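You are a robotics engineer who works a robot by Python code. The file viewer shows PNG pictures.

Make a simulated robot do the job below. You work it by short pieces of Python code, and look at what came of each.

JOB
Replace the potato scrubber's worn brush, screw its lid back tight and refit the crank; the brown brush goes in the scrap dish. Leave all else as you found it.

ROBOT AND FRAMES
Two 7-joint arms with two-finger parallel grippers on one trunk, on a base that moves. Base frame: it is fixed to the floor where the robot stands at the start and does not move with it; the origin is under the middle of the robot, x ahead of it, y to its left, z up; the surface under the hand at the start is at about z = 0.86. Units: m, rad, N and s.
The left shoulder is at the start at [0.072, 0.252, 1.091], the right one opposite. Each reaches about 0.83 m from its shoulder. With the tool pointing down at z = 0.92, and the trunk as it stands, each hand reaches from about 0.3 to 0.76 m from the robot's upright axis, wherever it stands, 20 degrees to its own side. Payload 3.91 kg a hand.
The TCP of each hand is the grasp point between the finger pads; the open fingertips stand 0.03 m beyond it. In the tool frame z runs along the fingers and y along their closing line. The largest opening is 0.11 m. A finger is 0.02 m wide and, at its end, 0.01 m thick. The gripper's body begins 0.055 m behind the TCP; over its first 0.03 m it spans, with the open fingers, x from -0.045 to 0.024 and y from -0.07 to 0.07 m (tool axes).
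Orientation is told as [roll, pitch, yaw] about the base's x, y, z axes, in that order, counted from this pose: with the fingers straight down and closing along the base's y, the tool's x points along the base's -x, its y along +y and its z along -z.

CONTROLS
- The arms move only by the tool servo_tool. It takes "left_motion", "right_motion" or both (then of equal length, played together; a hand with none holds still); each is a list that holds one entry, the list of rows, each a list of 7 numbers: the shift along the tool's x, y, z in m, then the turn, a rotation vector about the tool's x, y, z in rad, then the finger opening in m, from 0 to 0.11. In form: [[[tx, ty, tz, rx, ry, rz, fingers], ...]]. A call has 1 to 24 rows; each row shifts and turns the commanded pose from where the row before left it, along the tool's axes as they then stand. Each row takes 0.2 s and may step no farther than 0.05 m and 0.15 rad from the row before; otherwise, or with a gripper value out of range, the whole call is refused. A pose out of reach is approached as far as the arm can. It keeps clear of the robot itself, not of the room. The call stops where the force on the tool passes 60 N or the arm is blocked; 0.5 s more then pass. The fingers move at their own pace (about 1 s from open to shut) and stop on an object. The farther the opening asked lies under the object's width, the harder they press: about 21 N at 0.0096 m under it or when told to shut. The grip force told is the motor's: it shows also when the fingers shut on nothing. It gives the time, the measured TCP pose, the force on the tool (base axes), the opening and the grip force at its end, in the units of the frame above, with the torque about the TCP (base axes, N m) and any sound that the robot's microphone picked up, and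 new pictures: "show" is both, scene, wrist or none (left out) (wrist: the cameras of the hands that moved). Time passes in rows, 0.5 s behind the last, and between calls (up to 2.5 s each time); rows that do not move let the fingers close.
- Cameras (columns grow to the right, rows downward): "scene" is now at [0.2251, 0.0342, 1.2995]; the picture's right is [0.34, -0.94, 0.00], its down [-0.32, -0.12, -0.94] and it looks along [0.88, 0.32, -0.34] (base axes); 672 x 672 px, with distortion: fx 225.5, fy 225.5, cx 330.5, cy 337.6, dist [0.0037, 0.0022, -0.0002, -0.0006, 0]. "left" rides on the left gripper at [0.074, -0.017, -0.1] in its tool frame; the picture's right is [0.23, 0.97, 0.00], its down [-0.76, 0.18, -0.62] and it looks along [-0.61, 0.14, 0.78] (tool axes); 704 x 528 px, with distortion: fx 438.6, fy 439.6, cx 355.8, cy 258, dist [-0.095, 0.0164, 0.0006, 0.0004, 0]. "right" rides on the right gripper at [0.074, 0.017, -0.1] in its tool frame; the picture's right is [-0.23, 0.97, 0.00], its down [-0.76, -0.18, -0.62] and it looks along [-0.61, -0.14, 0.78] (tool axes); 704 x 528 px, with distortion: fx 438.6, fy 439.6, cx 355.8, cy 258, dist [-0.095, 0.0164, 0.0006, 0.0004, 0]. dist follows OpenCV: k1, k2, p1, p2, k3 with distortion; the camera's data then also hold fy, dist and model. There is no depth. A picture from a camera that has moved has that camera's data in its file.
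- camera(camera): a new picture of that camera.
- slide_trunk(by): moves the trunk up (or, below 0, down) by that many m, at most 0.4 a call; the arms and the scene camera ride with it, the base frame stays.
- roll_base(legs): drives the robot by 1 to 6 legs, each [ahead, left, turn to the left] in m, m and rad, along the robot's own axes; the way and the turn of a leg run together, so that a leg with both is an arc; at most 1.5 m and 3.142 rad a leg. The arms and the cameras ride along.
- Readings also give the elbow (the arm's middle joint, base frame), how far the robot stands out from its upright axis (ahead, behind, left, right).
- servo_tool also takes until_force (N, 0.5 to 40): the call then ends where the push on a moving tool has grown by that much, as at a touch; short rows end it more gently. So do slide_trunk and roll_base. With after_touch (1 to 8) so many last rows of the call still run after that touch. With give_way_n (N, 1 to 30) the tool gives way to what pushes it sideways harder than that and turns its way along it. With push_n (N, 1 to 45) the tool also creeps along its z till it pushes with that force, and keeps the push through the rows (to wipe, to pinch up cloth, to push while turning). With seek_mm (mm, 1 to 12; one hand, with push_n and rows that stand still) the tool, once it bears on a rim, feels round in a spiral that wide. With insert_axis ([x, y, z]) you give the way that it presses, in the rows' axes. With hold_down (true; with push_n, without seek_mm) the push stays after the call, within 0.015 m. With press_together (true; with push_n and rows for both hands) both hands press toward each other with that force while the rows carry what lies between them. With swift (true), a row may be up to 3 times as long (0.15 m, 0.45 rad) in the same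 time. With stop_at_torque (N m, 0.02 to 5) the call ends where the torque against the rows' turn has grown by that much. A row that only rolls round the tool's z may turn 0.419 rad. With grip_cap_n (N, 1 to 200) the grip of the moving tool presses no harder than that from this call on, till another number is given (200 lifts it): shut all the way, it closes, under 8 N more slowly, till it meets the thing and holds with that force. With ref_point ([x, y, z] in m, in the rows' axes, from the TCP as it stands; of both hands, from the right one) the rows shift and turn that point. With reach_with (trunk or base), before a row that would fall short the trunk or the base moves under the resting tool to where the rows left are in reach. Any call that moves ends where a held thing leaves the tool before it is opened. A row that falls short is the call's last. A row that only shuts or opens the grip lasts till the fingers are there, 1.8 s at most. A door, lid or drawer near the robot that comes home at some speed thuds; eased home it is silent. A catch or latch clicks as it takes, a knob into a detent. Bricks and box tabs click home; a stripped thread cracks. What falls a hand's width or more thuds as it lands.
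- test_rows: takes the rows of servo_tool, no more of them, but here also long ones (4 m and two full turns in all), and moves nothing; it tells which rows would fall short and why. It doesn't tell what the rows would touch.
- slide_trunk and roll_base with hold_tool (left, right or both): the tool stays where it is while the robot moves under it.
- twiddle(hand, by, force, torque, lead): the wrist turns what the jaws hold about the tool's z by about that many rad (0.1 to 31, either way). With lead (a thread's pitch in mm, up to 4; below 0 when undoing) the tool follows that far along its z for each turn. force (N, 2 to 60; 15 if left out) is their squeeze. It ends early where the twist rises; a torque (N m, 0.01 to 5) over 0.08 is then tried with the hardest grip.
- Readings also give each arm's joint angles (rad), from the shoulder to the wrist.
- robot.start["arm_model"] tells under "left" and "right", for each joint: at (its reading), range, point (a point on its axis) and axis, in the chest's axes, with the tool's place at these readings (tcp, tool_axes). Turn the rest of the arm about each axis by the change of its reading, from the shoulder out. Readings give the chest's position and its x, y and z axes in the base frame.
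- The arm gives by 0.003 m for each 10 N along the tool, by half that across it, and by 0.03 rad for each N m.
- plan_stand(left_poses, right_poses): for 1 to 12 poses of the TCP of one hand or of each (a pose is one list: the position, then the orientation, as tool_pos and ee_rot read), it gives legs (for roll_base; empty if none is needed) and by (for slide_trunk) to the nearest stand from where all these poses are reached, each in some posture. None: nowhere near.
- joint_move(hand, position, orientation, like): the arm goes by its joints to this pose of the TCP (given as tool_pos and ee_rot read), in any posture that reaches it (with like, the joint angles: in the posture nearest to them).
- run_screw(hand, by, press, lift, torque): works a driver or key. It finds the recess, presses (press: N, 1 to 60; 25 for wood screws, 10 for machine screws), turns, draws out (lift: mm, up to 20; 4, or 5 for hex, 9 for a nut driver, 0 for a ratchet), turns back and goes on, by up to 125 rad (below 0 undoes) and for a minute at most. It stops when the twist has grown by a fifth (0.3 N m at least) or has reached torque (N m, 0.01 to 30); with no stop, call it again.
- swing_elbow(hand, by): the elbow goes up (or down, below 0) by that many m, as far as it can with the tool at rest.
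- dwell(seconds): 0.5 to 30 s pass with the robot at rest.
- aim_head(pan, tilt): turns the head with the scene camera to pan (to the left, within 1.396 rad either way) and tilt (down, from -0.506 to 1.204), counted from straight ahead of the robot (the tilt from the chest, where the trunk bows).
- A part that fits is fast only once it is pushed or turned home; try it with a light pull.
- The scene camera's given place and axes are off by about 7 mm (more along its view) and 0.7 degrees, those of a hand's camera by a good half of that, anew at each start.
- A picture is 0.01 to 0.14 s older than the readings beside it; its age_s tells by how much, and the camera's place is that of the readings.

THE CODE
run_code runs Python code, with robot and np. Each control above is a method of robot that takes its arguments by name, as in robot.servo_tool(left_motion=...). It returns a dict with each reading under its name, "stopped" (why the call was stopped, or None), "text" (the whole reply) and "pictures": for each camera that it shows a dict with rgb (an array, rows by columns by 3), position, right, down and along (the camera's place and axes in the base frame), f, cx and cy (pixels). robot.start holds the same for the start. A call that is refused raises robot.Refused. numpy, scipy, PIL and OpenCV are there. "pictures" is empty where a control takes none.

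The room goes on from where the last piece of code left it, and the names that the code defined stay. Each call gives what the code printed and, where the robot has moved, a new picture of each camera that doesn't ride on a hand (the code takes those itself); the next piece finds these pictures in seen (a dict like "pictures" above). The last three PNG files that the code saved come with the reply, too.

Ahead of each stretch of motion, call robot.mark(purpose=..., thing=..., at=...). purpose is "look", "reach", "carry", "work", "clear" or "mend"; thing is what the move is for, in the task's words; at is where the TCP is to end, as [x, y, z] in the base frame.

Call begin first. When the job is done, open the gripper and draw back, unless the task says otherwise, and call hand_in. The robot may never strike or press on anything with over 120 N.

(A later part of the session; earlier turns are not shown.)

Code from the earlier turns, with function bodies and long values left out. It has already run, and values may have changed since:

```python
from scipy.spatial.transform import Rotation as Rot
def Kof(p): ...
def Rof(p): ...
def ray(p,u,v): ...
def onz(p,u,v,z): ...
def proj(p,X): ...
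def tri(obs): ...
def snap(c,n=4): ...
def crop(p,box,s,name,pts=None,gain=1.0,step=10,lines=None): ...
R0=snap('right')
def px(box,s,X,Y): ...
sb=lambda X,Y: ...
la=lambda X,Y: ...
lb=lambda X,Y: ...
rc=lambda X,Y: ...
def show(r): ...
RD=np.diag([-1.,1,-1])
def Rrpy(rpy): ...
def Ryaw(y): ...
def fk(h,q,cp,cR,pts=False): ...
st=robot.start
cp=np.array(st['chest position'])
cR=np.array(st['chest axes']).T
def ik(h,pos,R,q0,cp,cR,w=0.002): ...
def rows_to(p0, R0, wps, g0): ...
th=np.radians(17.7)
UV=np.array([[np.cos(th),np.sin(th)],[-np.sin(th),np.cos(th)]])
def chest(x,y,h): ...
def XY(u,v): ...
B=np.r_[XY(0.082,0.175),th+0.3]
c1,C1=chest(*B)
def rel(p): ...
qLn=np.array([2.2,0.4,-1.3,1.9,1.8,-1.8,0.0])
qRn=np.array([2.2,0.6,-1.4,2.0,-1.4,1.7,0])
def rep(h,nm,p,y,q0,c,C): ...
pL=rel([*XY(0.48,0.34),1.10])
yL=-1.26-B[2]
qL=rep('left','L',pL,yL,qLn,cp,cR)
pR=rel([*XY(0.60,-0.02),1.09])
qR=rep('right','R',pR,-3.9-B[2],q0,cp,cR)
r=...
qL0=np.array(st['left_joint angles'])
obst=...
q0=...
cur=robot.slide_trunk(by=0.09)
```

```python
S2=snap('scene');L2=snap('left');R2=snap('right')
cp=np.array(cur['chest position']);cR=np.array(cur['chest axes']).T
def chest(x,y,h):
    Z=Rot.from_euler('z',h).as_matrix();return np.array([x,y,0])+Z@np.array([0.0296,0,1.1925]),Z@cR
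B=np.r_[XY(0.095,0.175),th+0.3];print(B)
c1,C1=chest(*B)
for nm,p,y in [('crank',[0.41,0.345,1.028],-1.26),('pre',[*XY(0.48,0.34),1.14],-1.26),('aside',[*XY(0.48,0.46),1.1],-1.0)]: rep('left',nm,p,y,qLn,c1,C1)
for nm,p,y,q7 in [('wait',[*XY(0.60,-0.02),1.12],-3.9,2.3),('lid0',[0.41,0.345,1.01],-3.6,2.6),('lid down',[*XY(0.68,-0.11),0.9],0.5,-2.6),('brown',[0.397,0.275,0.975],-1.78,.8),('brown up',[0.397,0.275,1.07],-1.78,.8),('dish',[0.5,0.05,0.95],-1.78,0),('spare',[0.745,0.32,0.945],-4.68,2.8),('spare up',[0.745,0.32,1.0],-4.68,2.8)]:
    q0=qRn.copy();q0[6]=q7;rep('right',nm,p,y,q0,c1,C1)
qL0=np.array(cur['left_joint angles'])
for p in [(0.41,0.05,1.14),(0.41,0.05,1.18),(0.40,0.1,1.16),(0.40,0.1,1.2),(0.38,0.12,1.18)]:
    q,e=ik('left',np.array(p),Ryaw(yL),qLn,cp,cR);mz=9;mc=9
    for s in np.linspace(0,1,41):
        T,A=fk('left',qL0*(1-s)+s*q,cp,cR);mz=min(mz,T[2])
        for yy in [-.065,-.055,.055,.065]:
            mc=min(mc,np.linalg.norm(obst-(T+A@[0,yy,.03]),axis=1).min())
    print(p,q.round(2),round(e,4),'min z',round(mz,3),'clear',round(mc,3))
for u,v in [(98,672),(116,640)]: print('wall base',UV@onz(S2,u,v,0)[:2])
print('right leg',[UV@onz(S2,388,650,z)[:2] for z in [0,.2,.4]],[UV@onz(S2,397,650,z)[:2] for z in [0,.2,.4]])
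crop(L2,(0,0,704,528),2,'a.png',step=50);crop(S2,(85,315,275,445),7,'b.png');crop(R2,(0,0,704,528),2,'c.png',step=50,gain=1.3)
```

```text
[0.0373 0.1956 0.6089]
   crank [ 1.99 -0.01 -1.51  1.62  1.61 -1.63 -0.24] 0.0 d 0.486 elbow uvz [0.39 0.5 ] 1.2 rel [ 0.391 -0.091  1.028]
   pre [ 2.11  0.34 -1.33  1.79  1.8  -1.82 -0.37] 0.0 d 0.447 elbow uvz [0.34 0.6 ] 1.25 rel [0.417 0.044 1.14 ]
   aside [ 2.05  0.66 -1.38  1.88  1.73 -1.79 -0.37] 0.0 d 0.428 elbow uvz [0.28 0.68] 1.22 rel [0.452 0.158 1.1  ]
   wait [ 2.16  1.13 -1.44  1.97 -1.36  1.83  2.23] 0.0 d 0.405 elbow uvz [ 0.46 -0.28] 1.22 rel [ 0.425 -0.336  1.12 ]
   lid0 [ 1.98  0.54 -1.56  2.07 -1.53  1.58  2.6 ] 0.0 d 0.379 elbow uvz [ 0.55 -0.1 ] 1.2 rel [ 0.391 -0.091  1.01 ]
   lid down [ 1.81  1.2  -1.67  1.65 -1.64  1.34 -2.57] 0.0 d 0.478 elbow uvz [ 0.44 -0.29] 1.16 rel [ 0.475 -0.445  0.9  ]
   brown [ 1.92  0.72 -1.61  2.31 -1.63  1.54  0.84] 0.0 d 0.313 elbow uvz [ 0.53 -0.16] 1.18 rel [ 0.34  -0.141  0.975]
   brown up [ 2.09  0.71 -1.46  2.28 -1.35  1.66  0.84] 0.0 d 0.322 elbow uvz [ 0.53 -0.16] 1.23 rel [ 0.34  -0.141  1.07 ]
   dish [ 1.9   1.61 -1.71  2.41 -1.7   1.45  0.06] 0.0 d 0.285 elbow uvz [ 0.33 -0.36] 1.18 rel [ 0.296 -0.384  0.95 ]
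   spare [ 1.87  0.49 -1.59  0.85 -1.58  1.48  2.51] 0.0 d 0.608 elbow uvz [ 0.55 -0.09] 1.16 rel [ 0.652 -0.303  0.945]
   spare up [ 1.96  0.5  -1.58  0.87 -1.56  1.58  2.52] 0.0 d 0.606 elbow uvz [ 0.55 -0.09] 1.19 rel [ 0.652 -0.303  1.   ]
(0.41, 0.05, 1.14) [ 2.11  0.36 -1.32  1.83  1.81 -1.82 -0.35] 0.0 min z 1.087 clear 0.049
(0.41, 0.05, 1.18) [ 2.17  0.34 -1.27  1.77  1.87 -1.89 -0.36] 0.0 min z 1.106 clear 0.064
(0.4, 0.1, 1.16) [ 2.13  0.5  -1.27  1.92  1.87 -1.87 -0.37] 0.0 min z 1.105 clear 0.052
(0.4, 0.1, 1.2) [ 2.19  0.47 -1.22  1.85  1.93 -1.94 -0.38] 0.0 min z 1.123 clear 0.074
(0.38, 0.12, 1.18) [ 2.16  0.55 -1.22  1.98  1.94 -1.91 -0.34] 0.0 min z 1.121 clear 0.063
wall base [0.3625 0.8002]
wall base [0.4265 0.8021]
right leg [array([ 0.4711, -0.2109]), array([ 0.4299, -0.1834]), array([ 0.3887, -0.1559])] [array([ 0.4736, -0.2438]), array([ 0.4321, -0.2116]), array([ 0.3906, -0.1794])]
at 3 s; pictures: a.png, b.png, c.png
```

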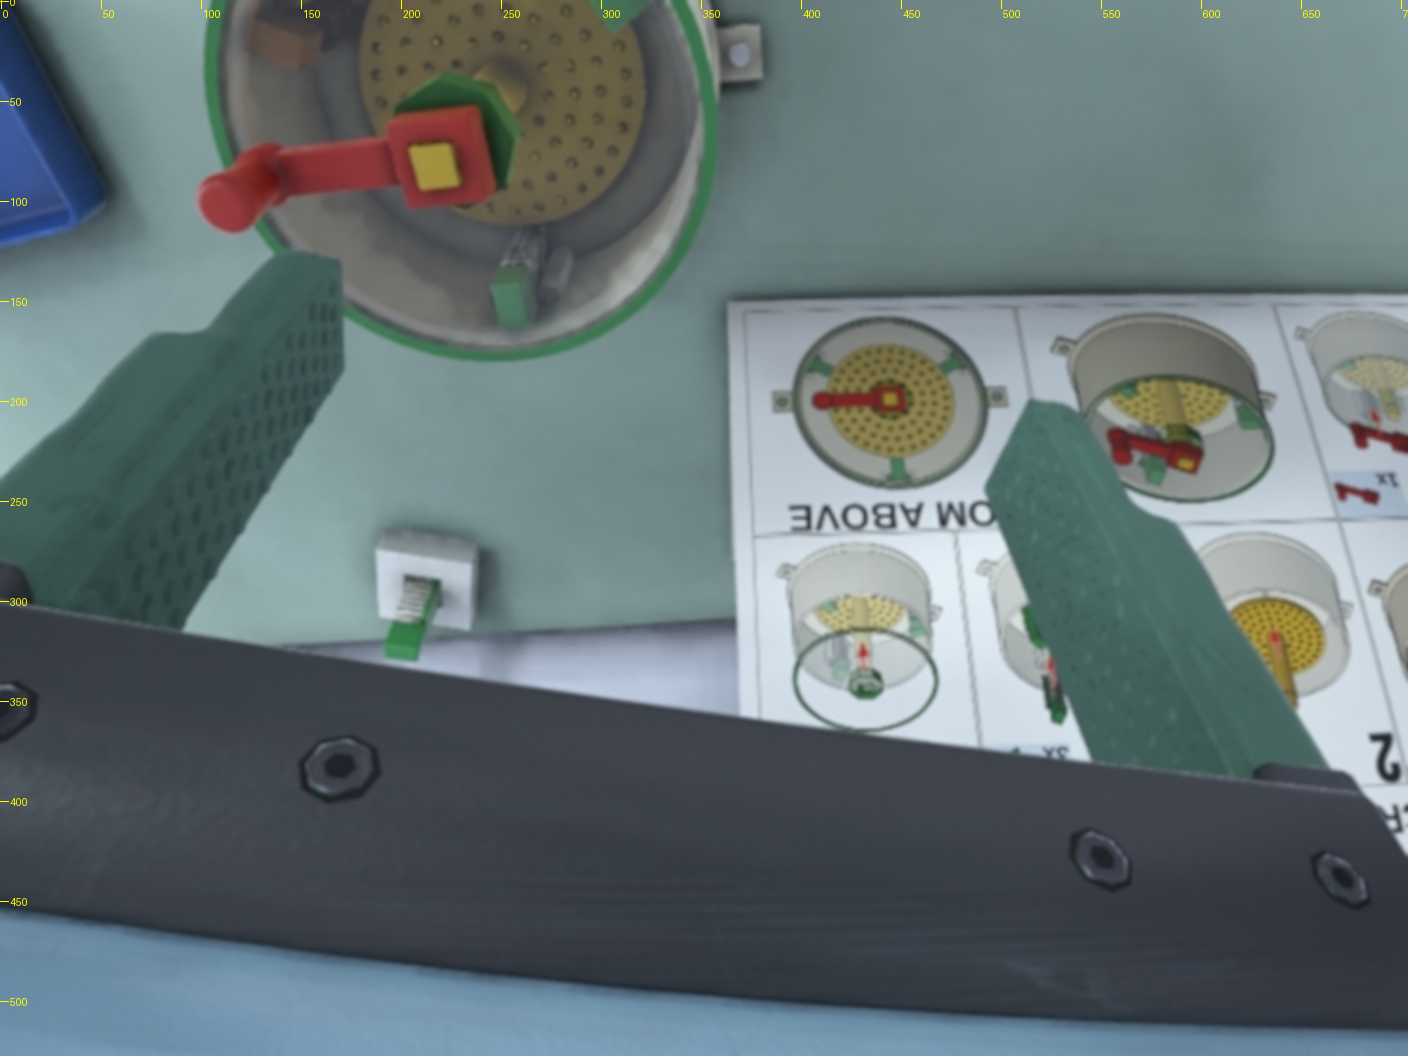

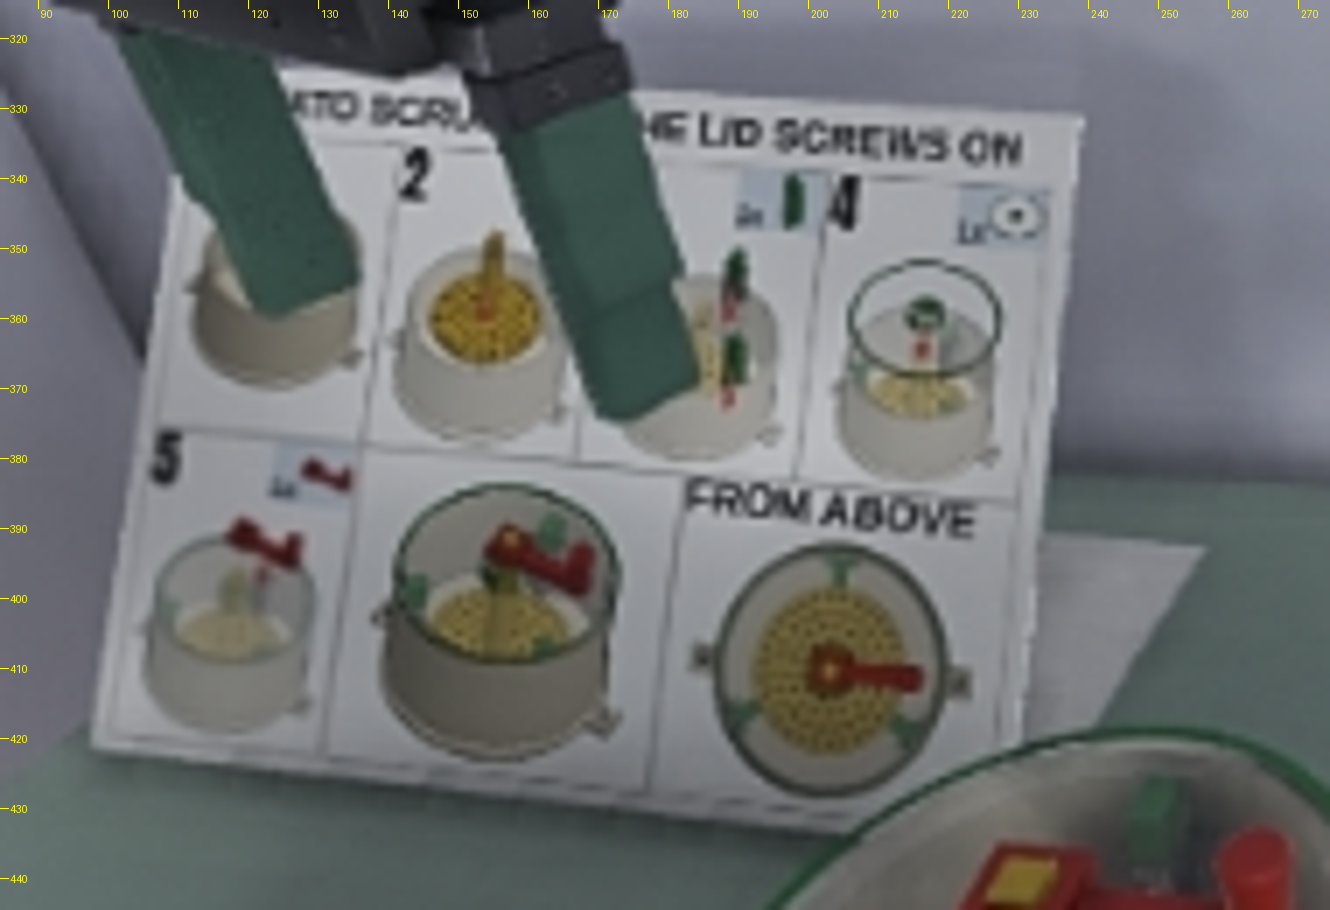

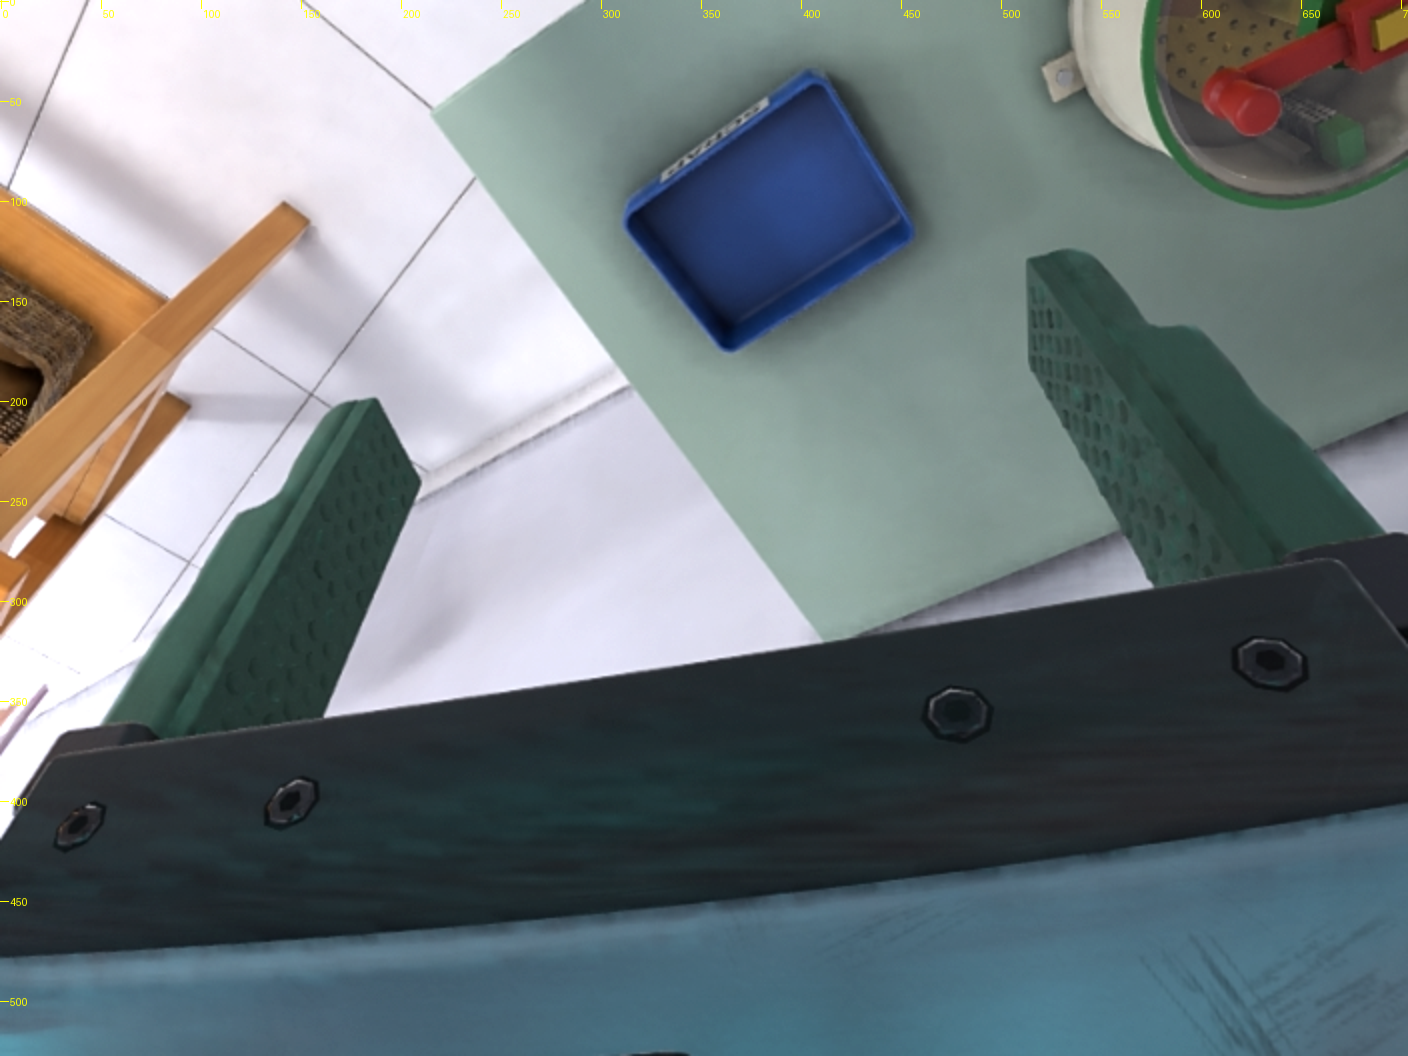

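```python
from scipy.spatial.transform import Slerp
def pose(h,r=None):
    r=r or cur; return np.array(r[h+'_tool_pos'],float),Rrpy(r[h+'_ee_rot'])
def brief(r,hs=('left','right')):
    print('t',r['time'],'stopped:',r['stopped'])
    for h in hs: print(' ',h,r[h+'_tool_pos'],r[h+'_ee_rot'],'F',r[h+'_contact_force'],'T',r[h+'_torque'],'w',r[h+'_gripper_width'],'g',r[h+'_grasp_force'],'q',r[h+'_joint angles'],'elb v',round((UV@np.array(r[h+'_elbow'][:2]))[1],3))
    known=('time','left_','right_','trunk travel','robot x','stands out','chest ','head pan')
    for l in r['text'].split('\n'):
        if not l.startswith(known) or 'mean' in l: print('  >',l)
def Rst(s): return Rot.from_rotvec([s[4],s[5],0]).as_matrix()@Ryaw(s[3])
def state(h,r=None):
    p,R=pose(h,r);z=R[:,2];ax=np.cross([0,0,-1.],z);n=np.linalg.norm(ax)
    lv=ax/n*np.arctan2(n,-z[2]) if n>1e-9 else np.zeros(3)
    Y=Rot.from_rotvec(-lv).as_matrix()@R@RD
    return np.r_[p,np.arctan2(Y[1,0],Y[0,0]),lv[:2]]
def dense(s0,wps,v,w,blend):
    # wps: [x,y,z,yaw(,leanx,leany)], corners rounded
    W=[np.array(s0,float)]+[np.r_[np.array(a,float),np.zeros(6-len(a))] for a in wps]
    pts=[W[0]]
    for i in range(1,len(W)-1):
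        a=W[i-1]-W[i];b=W[i+1]-W[i]
        fa=min(.5,blend/max(np.linalg.norm(a[:3]),1e-6));fb=min(.5,blend/max(np.linalg.norm(b[:3]),1e-6))
        for t in np.linspace(0,1,15): pts.append(W[i]+(1-t)**2*fa*a+t**2*fb*b)
    pts.append(W[-1]);pts=np.array(pts);d=np.diff(pts,axis=0)
    c=np.r_[0,np.cumsum(np.maximum(np.linalg.norm(d[:,:3],axis=1)/v,np.linalg.norm(d[:,3:],axis=1)/w)+1e-9)]
    return pts,c
def ease(n):
    wt=np.ones(n)
    if n>=6: wt[0]=wt[-1]=.35;wt[1]=wt[-2]=.75
    elif n>=3: wt[0]=wt[-1]=.6
    return np.cumsum(wt)/wt.sum()
def plan(spec,v=0.04,w=0.14,blend=0.05,nmin=1):
    # spec: hand -> (wps, grip or function of fraction, yaw0 hint)
    D={}
    for h,(wps,g,y0) in spec.items():
        s0=state(h);s0[3]+=2*np.pi*round((y0-s0[3])/(2*np.pi));D[h]=dense(s0,wps,v,w,blend)
    c=max(d[1][-1] for d in D.values());n=max(nmin,int(np.ceil(c+(1.8 if c>4.2 else .8 if c>1.2 else 0))))
    out={}
    for h,(pts,cc) in D.items():
        g=spec[h][1];fr=ease(n)
        S=np.stack([np.interp(fr*cc[-1],cc,pts[:,k]) for k in range(6)],1)
        out[h+'_motion']=[rows_to(*pose(h),[(s[:3],Rst(s),g(f) if callable(g) else g) for s,f in zip(S,fr)],0)]
    return out
def needswift(m): return bool(any(np.linalg.norm(r[:3])>.0499 or np.linalg.norm(r[3:6])>.1499 for k in m for r in m[k][0]))
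def run(m,test=True,**kw):
    global cur
    if test:
        t=robot.test_rows(**m)['text']
        if 'fall short' in t and 'no row' not in t.lower(): print('NOT RUN:',t);return None
    if needswift(m) and 'swift' not in kw: kw['swift']=True
    if kw.get('swift') is False: kw.pop('swift')
    cur=robot.servo_tool(**m,**kw);brief(cur,[k.split('_')[0] for k in m]);return cur
m=plan({'right':([[0.43,-0.12,1.27,-0.9],[0.425,-0.335,1.12,-4.5]],0.075,0)},w=0.25,blend=0.1)
print(len(m['right_motion'][0]),robot.test_rows(**m)['text'])
robot.mark(purpose='reach',thing='lid',at=[0.425,-0.335,1.12])
ok=run(m)
```

```text
21 every row is in reach
t 7.4 stopped: None
  right [0.4255, -0.3356, 1.1178] [-0.006, -0.003, 1.784] F [0.4, 0.8, 0.1] T [0.01, -0.03, 0.0] w 0.0751 g 0.0 q [2.625, 1.107, -2.021, 1.974, -1.239, 1.609, 2.166] elb v -0.571
  > right joints allow a turn about the tool's z of: [0.873, -5.236]
at 7 s; pictures: scene
```

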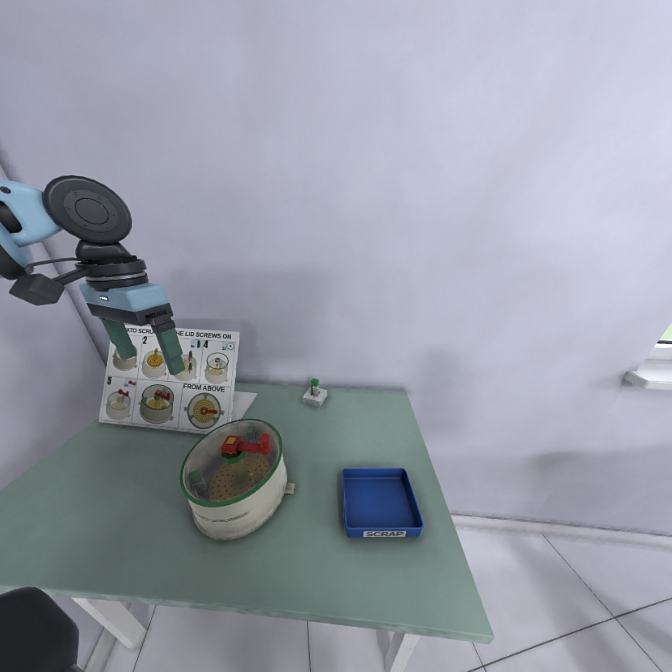

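```python
R3=snap('right')
pL=np.array([0.405,0.06,1.19])
q,e=ik('left',pL,Ryaw(yL),qLn,cp,cR);print(q,e)
robot.mark(purpose='reach',thing='crank',at=pL.tolist())
cur=robot.joint_move(hand='left',position=pL.tolist(),orientation=[0,0,float(yL)],like=q.tolist());brief(cur)
robot.mark(purpose='look',thing='potato scrubber',at=pL.tolist())
cur=robot.aim_head(pan=-0.15,tilt=1.05);print(cur['head pan, tilt'],cur['stands out'])
S3=snap('scene')
crop(S3,(0,0,672,672),2,'a.png',gain=1.3,step=50);crop(R3,(0,0,704,528),2,'b.png',step=50,gain=1.3)
```

```text
[ 2.1855  0.3634 -1.2536  1.7858  1.8924 -1.9042 -0.3555] 8.690436242956031e-06
t 12.4 stopped: None
  left [0.4043, 0.0598, 1.1907] [0.005, 0.003, -1.866] F [-0.2, 0.1, 0.3] T [-0.04, -0.03, -0.03] w 0.11 g 0.2 q [2.269, 0.389, -1.363, 1.791, 1.944, -1.817, -0.387] elb v 0.227
  right [0.4253, -0.3352, 1.1174] [-0.008, -0.004, 1.782] F [1.1, 0.5, -0.2] T [0.0, -0.01, -0.01] w 0.0751 g 0.1 q [2.623, 1.107, -2.021, 1.974, -1.239, 1.607, 2.166] elb v -0.571
[-0.15, 1.052] [0.485, 0.28, 0.415, 0.613]
at 14 s; pictures: scene, a.png, b.png
```

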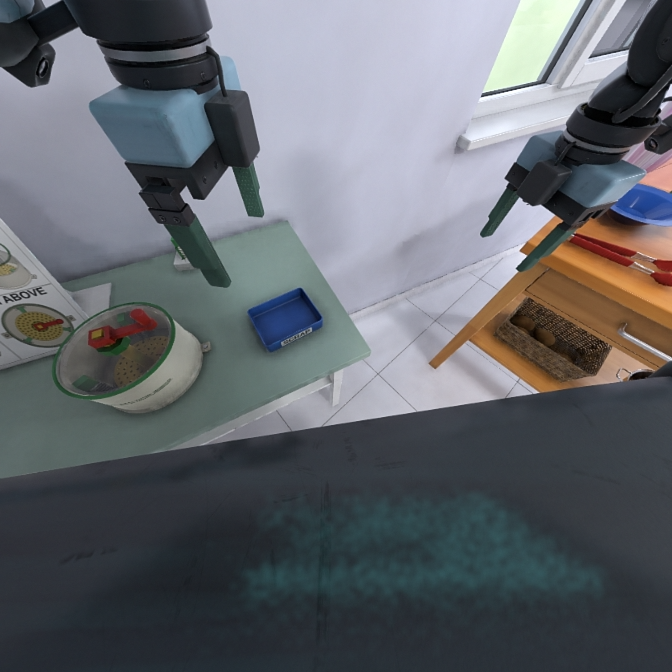

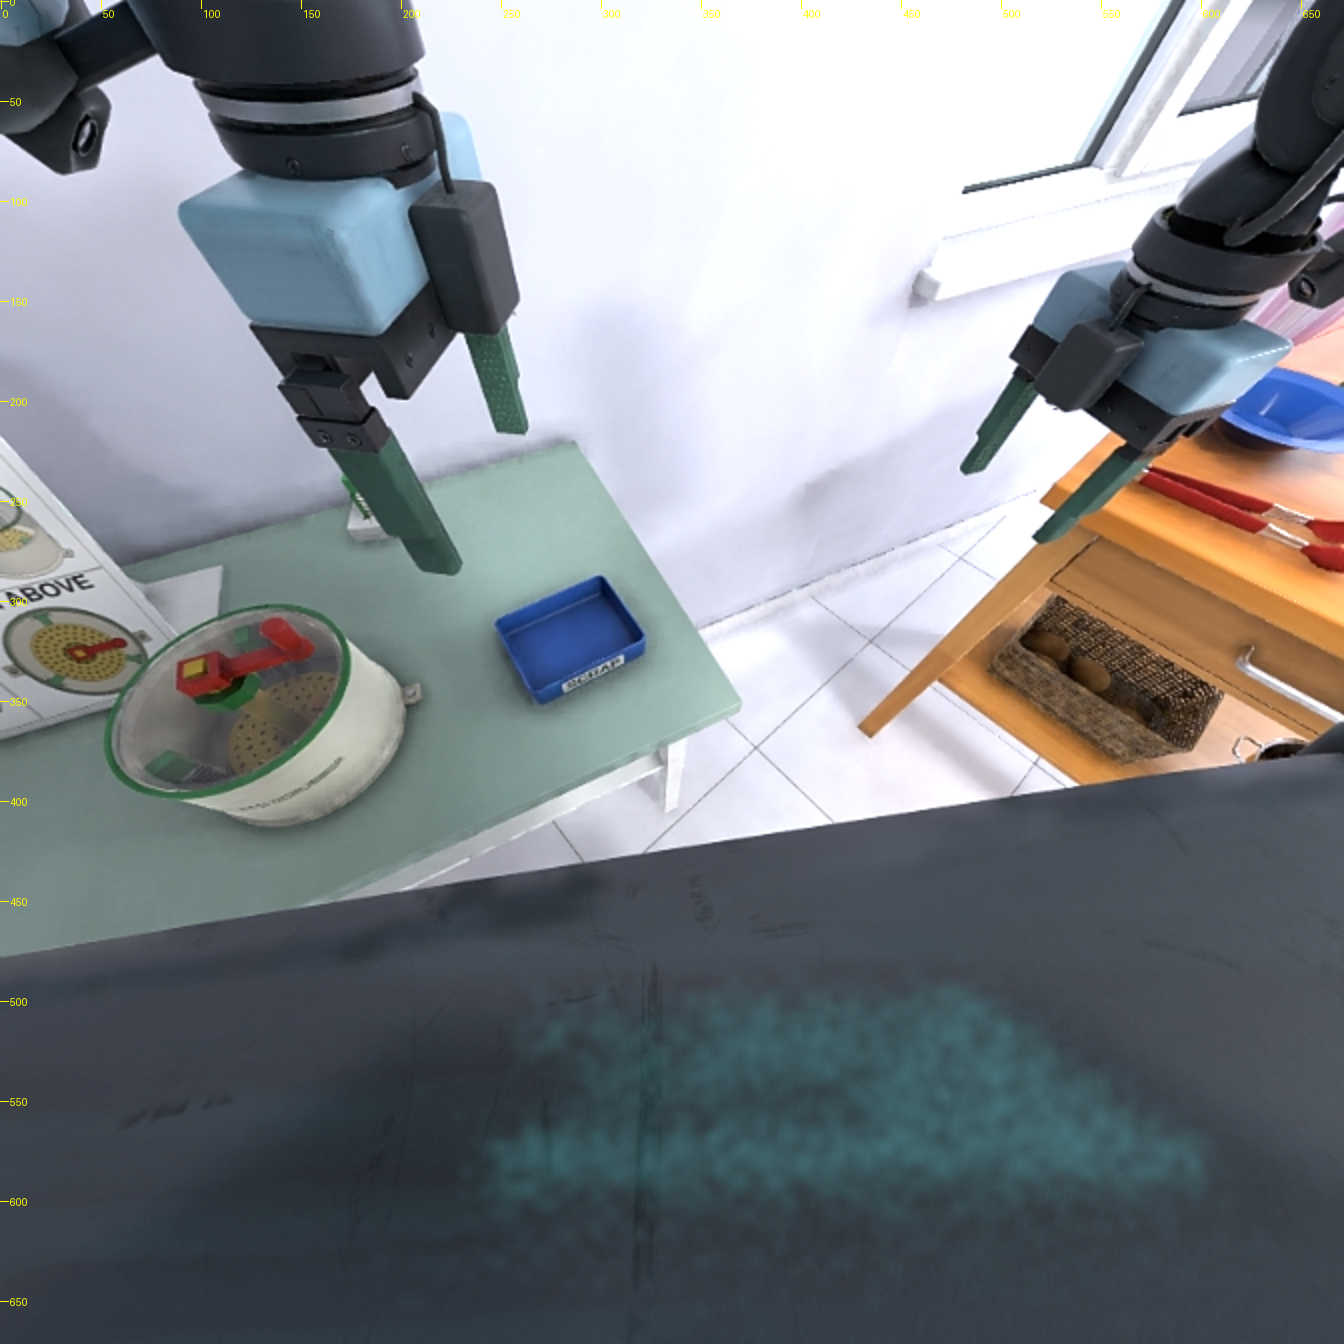

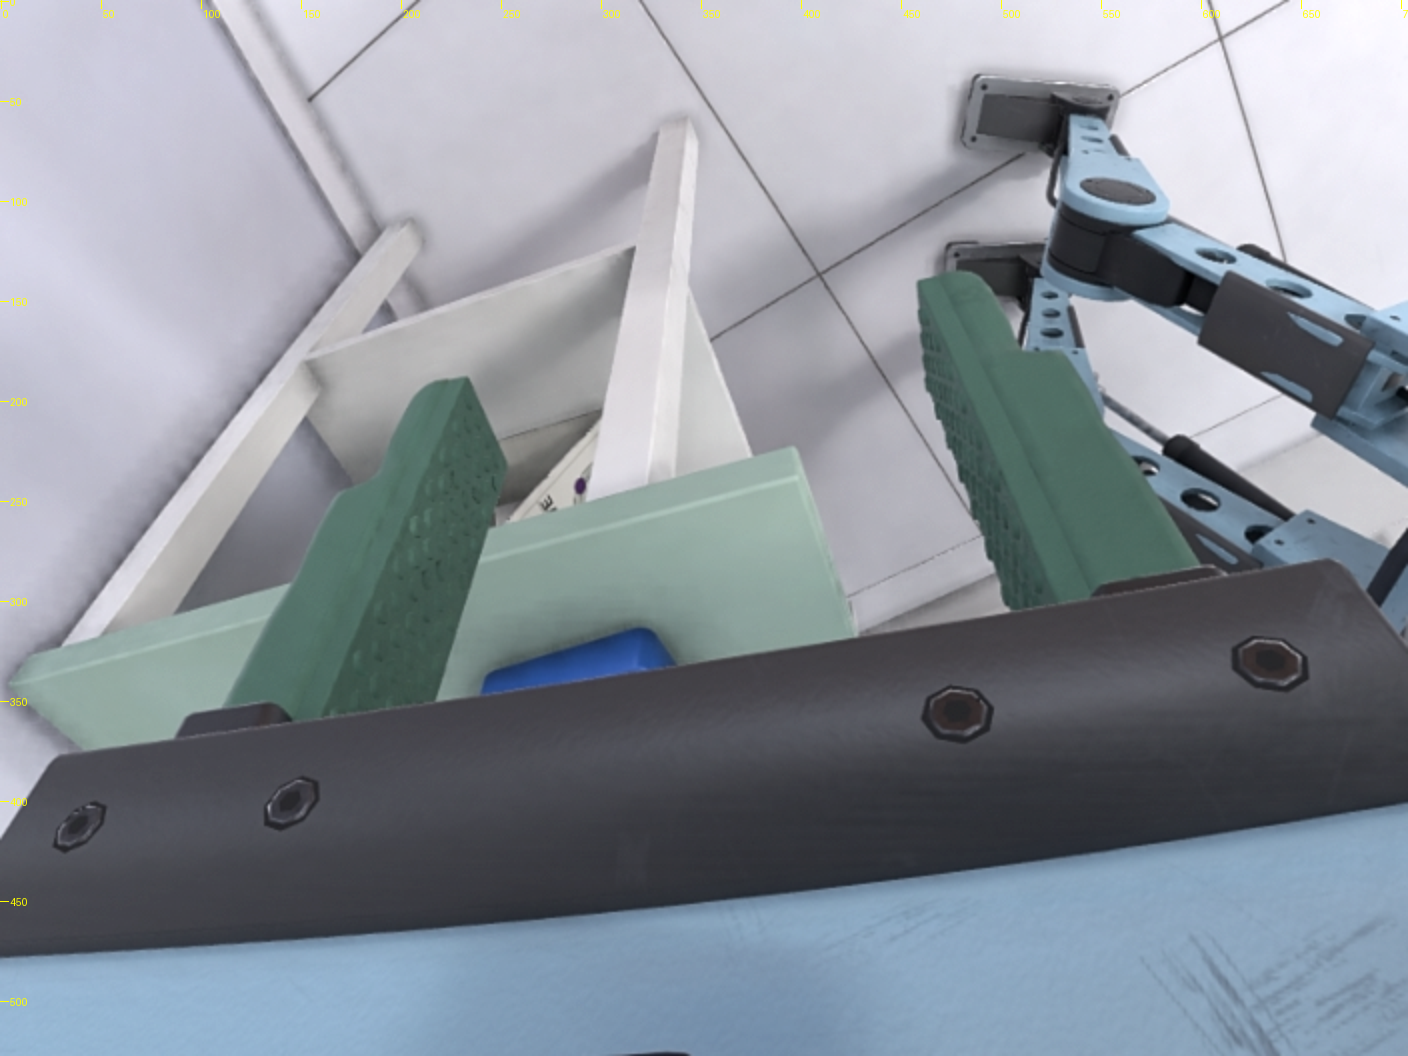

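```python
for nm,(u,v) in {'knee':(522,128),'toe':(482,55)}.items():
    o,d=ray(R3,u,v);print(nm,[(o+d*(y-o[1])/d[1]).round(3) for y in (-0.16,-0.12,-0.08)])
print('leg foot',UV@onz(R3,345,58,0)[:2],UV@onz(S3,333,406,0)[:2])
b0=np.array(cur['robot x, y, heading']);T=B[2]-b0[2]
dl=Rot.from_euler('z',-b0[2]).as_matrix()[:2,:2]@(B[:2]-b0[:2])
V=np.array([[np.sin(T),np.cos(T)-1],[1-np.cos(T),np.sin(T)]])/T
al=np.linalg.solve(V,dl);print(al)
endL=np.r_[B[:2]+Rot.from_euler('z',B[2]).as_matrix()[:2,:2]@pL[:2],pL[2]]
robot.mark(purpose='reach',thing='crank',at=endL.tolist())
cur=robot.roll_base(legs=[[float(al[0]),float(al[1]),float(T)]]);brief(cur);print(cur['robot x, y, heading'],B)
S4=snap('scene');L4=snap('left');R4=snap('right')
crop(L4,(0,0,704,528),2,'a.png',step=50);crop(R4,(0,0,704,528),2,'b.png',step=50,gain=1.2)
```

```text
knee [array([ 0.188, -0.16 ,  0.608]), array([ 0.151, -0.12 ,  0.51 ]), array([ 0.113, -0.08 ,  0.412])]
toe [array([ 0.152, -0.16 ,  0.185]), array([ 0.108, -0.12 ,  0.02 ]), array([ 0.065, -0.08 , -0.146])]
leg foot [ 0.4112 -0.2455] [ 0.4148 -0.2069]
[0.0932 0.1763]
t 16.6 stopped: None
  left [0.3365, 0.4729, 1.1908] [0.003, 0.002, -1.269] F [-0.1, -0.7, 1.2] T [-0.02, -0.03, 0.04] w 0.11 g 0.0 q [2.269, 0.391, -1.363, 1.791, 1.944, -1.817, -0.387] elb v 0.613
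  right [0.5754, 0.158, 1.1197] [-0.008, -0.004, 2.381] F [0.4, -0.2, -0.1] T [0.02, -0.01, 0.02] w 0.0751 g 0.1 q [2.623, 1.107, -2.021, 1.974, -1.239, 1.607, 2.166] elb v -0.284
[0.0365, 0.1957, 0.595] [0.0373 0.1956 0.6089]
at 17 s; pictures: scene, a.png, b.png
```

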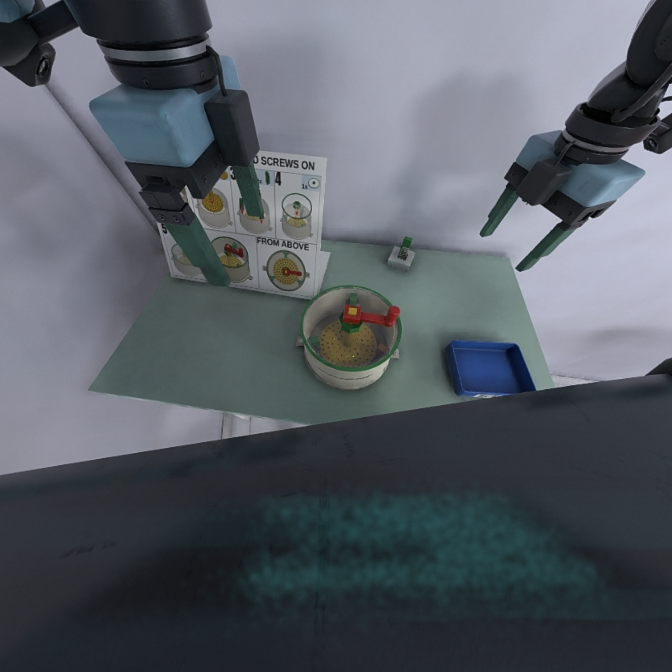

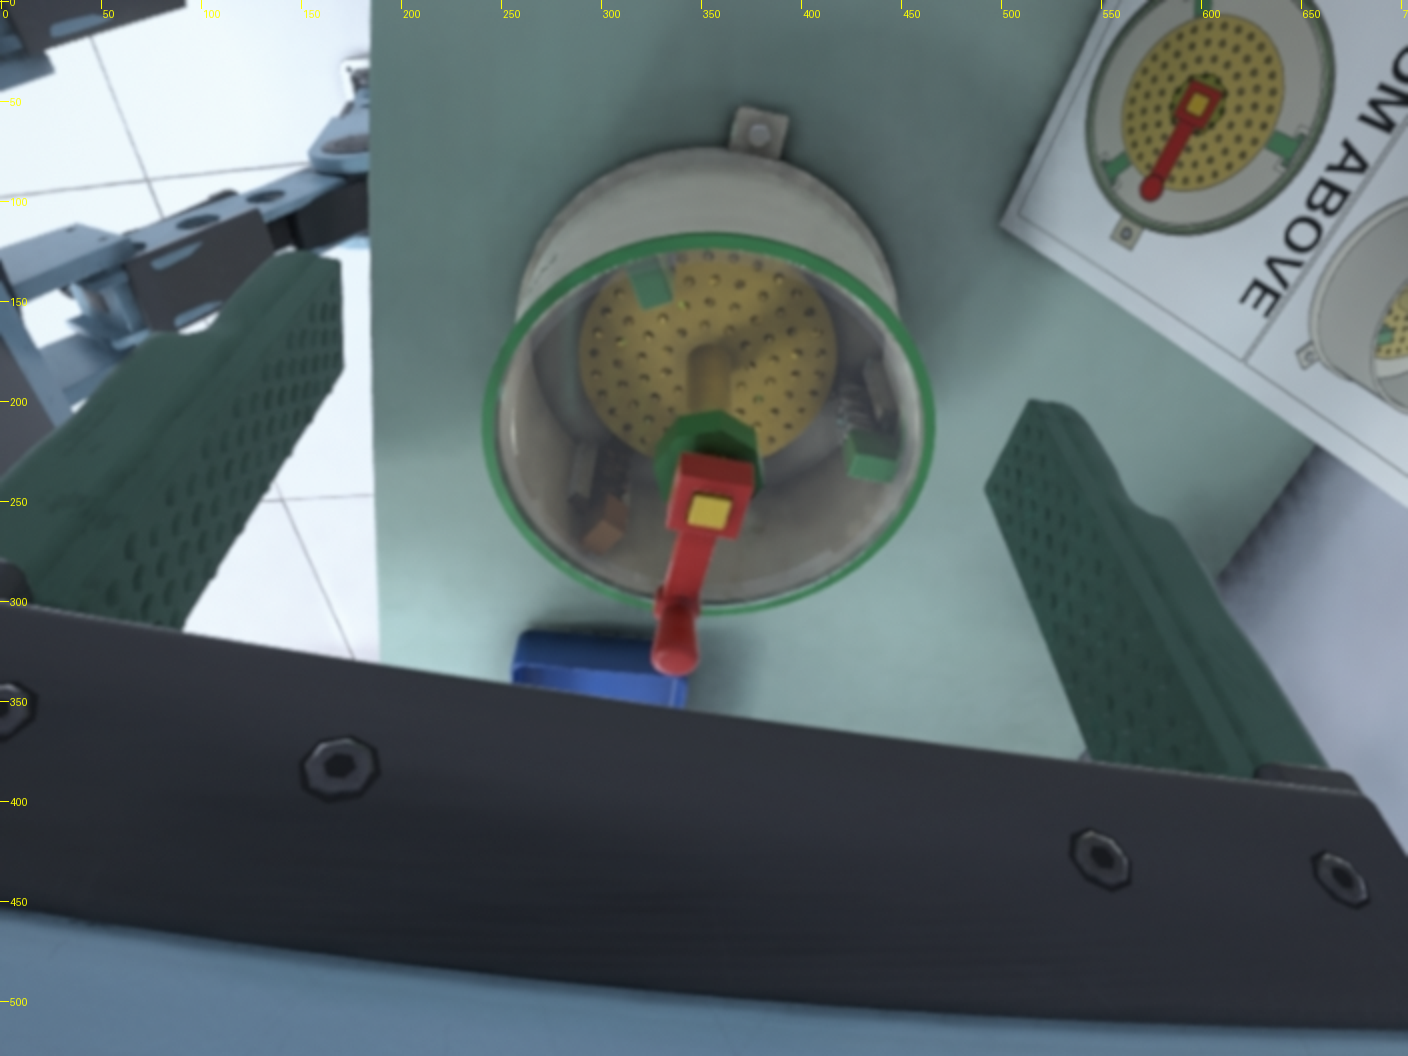

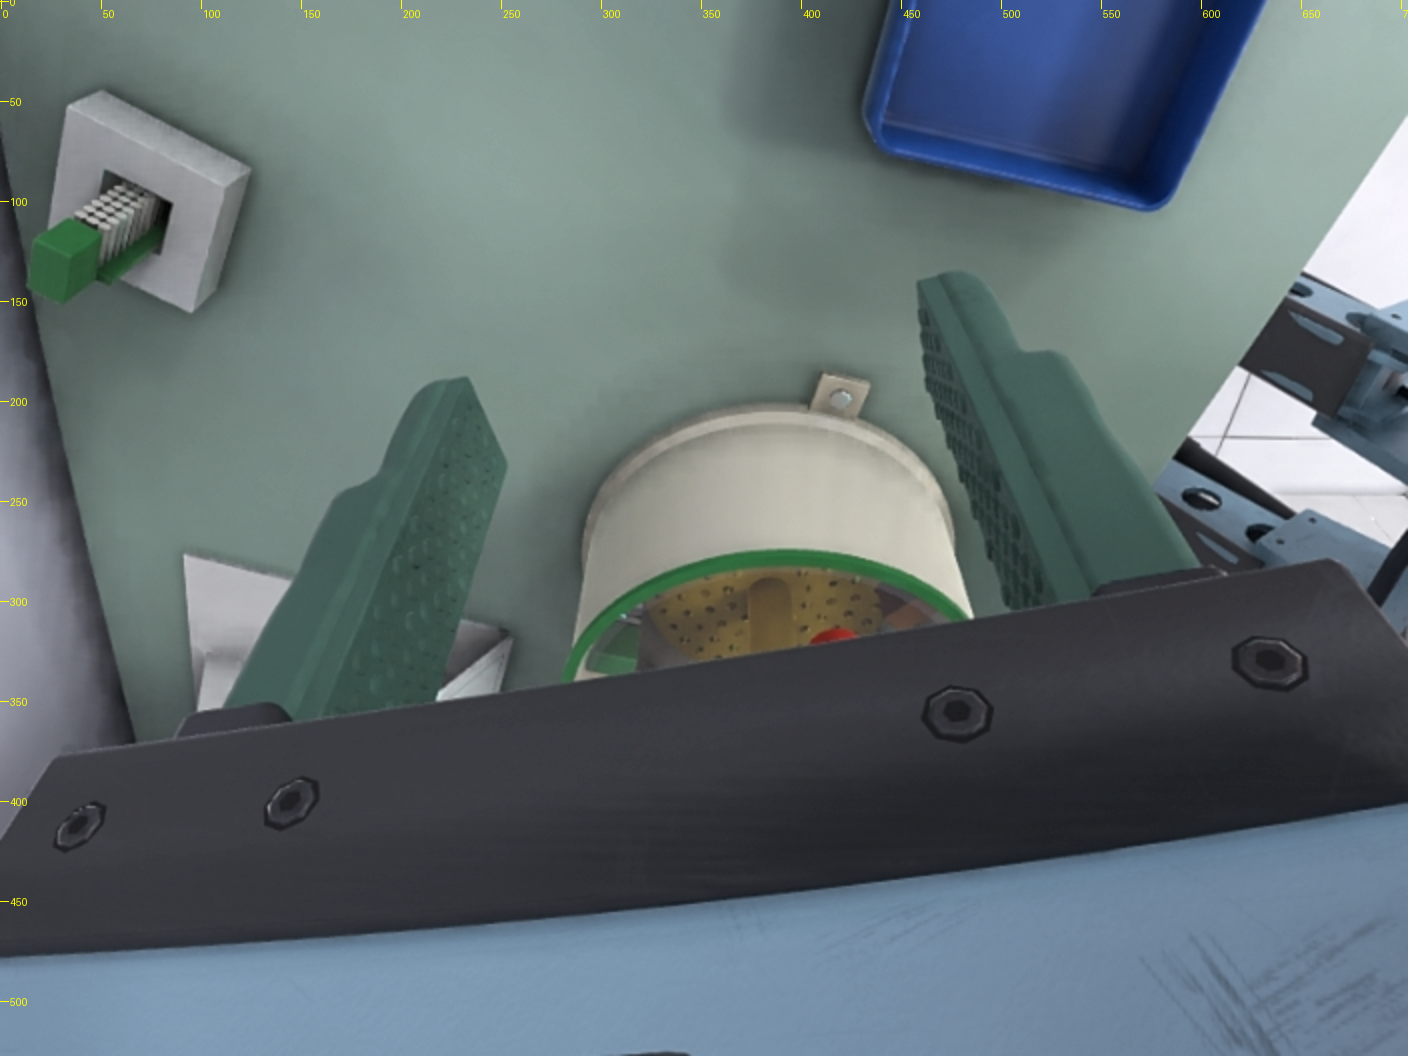

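```python
crop(L4,(300,190,410,345),9,'a.png',gain=1.4)
crop(L2,(90,20,280,130),8,'b.png',gain=1.4)
crop(R4,(0,35,135,165),10,'c.png',gain=1.2)
```

```text
at 17 s; pictures: a.png, b.png, c.png
```

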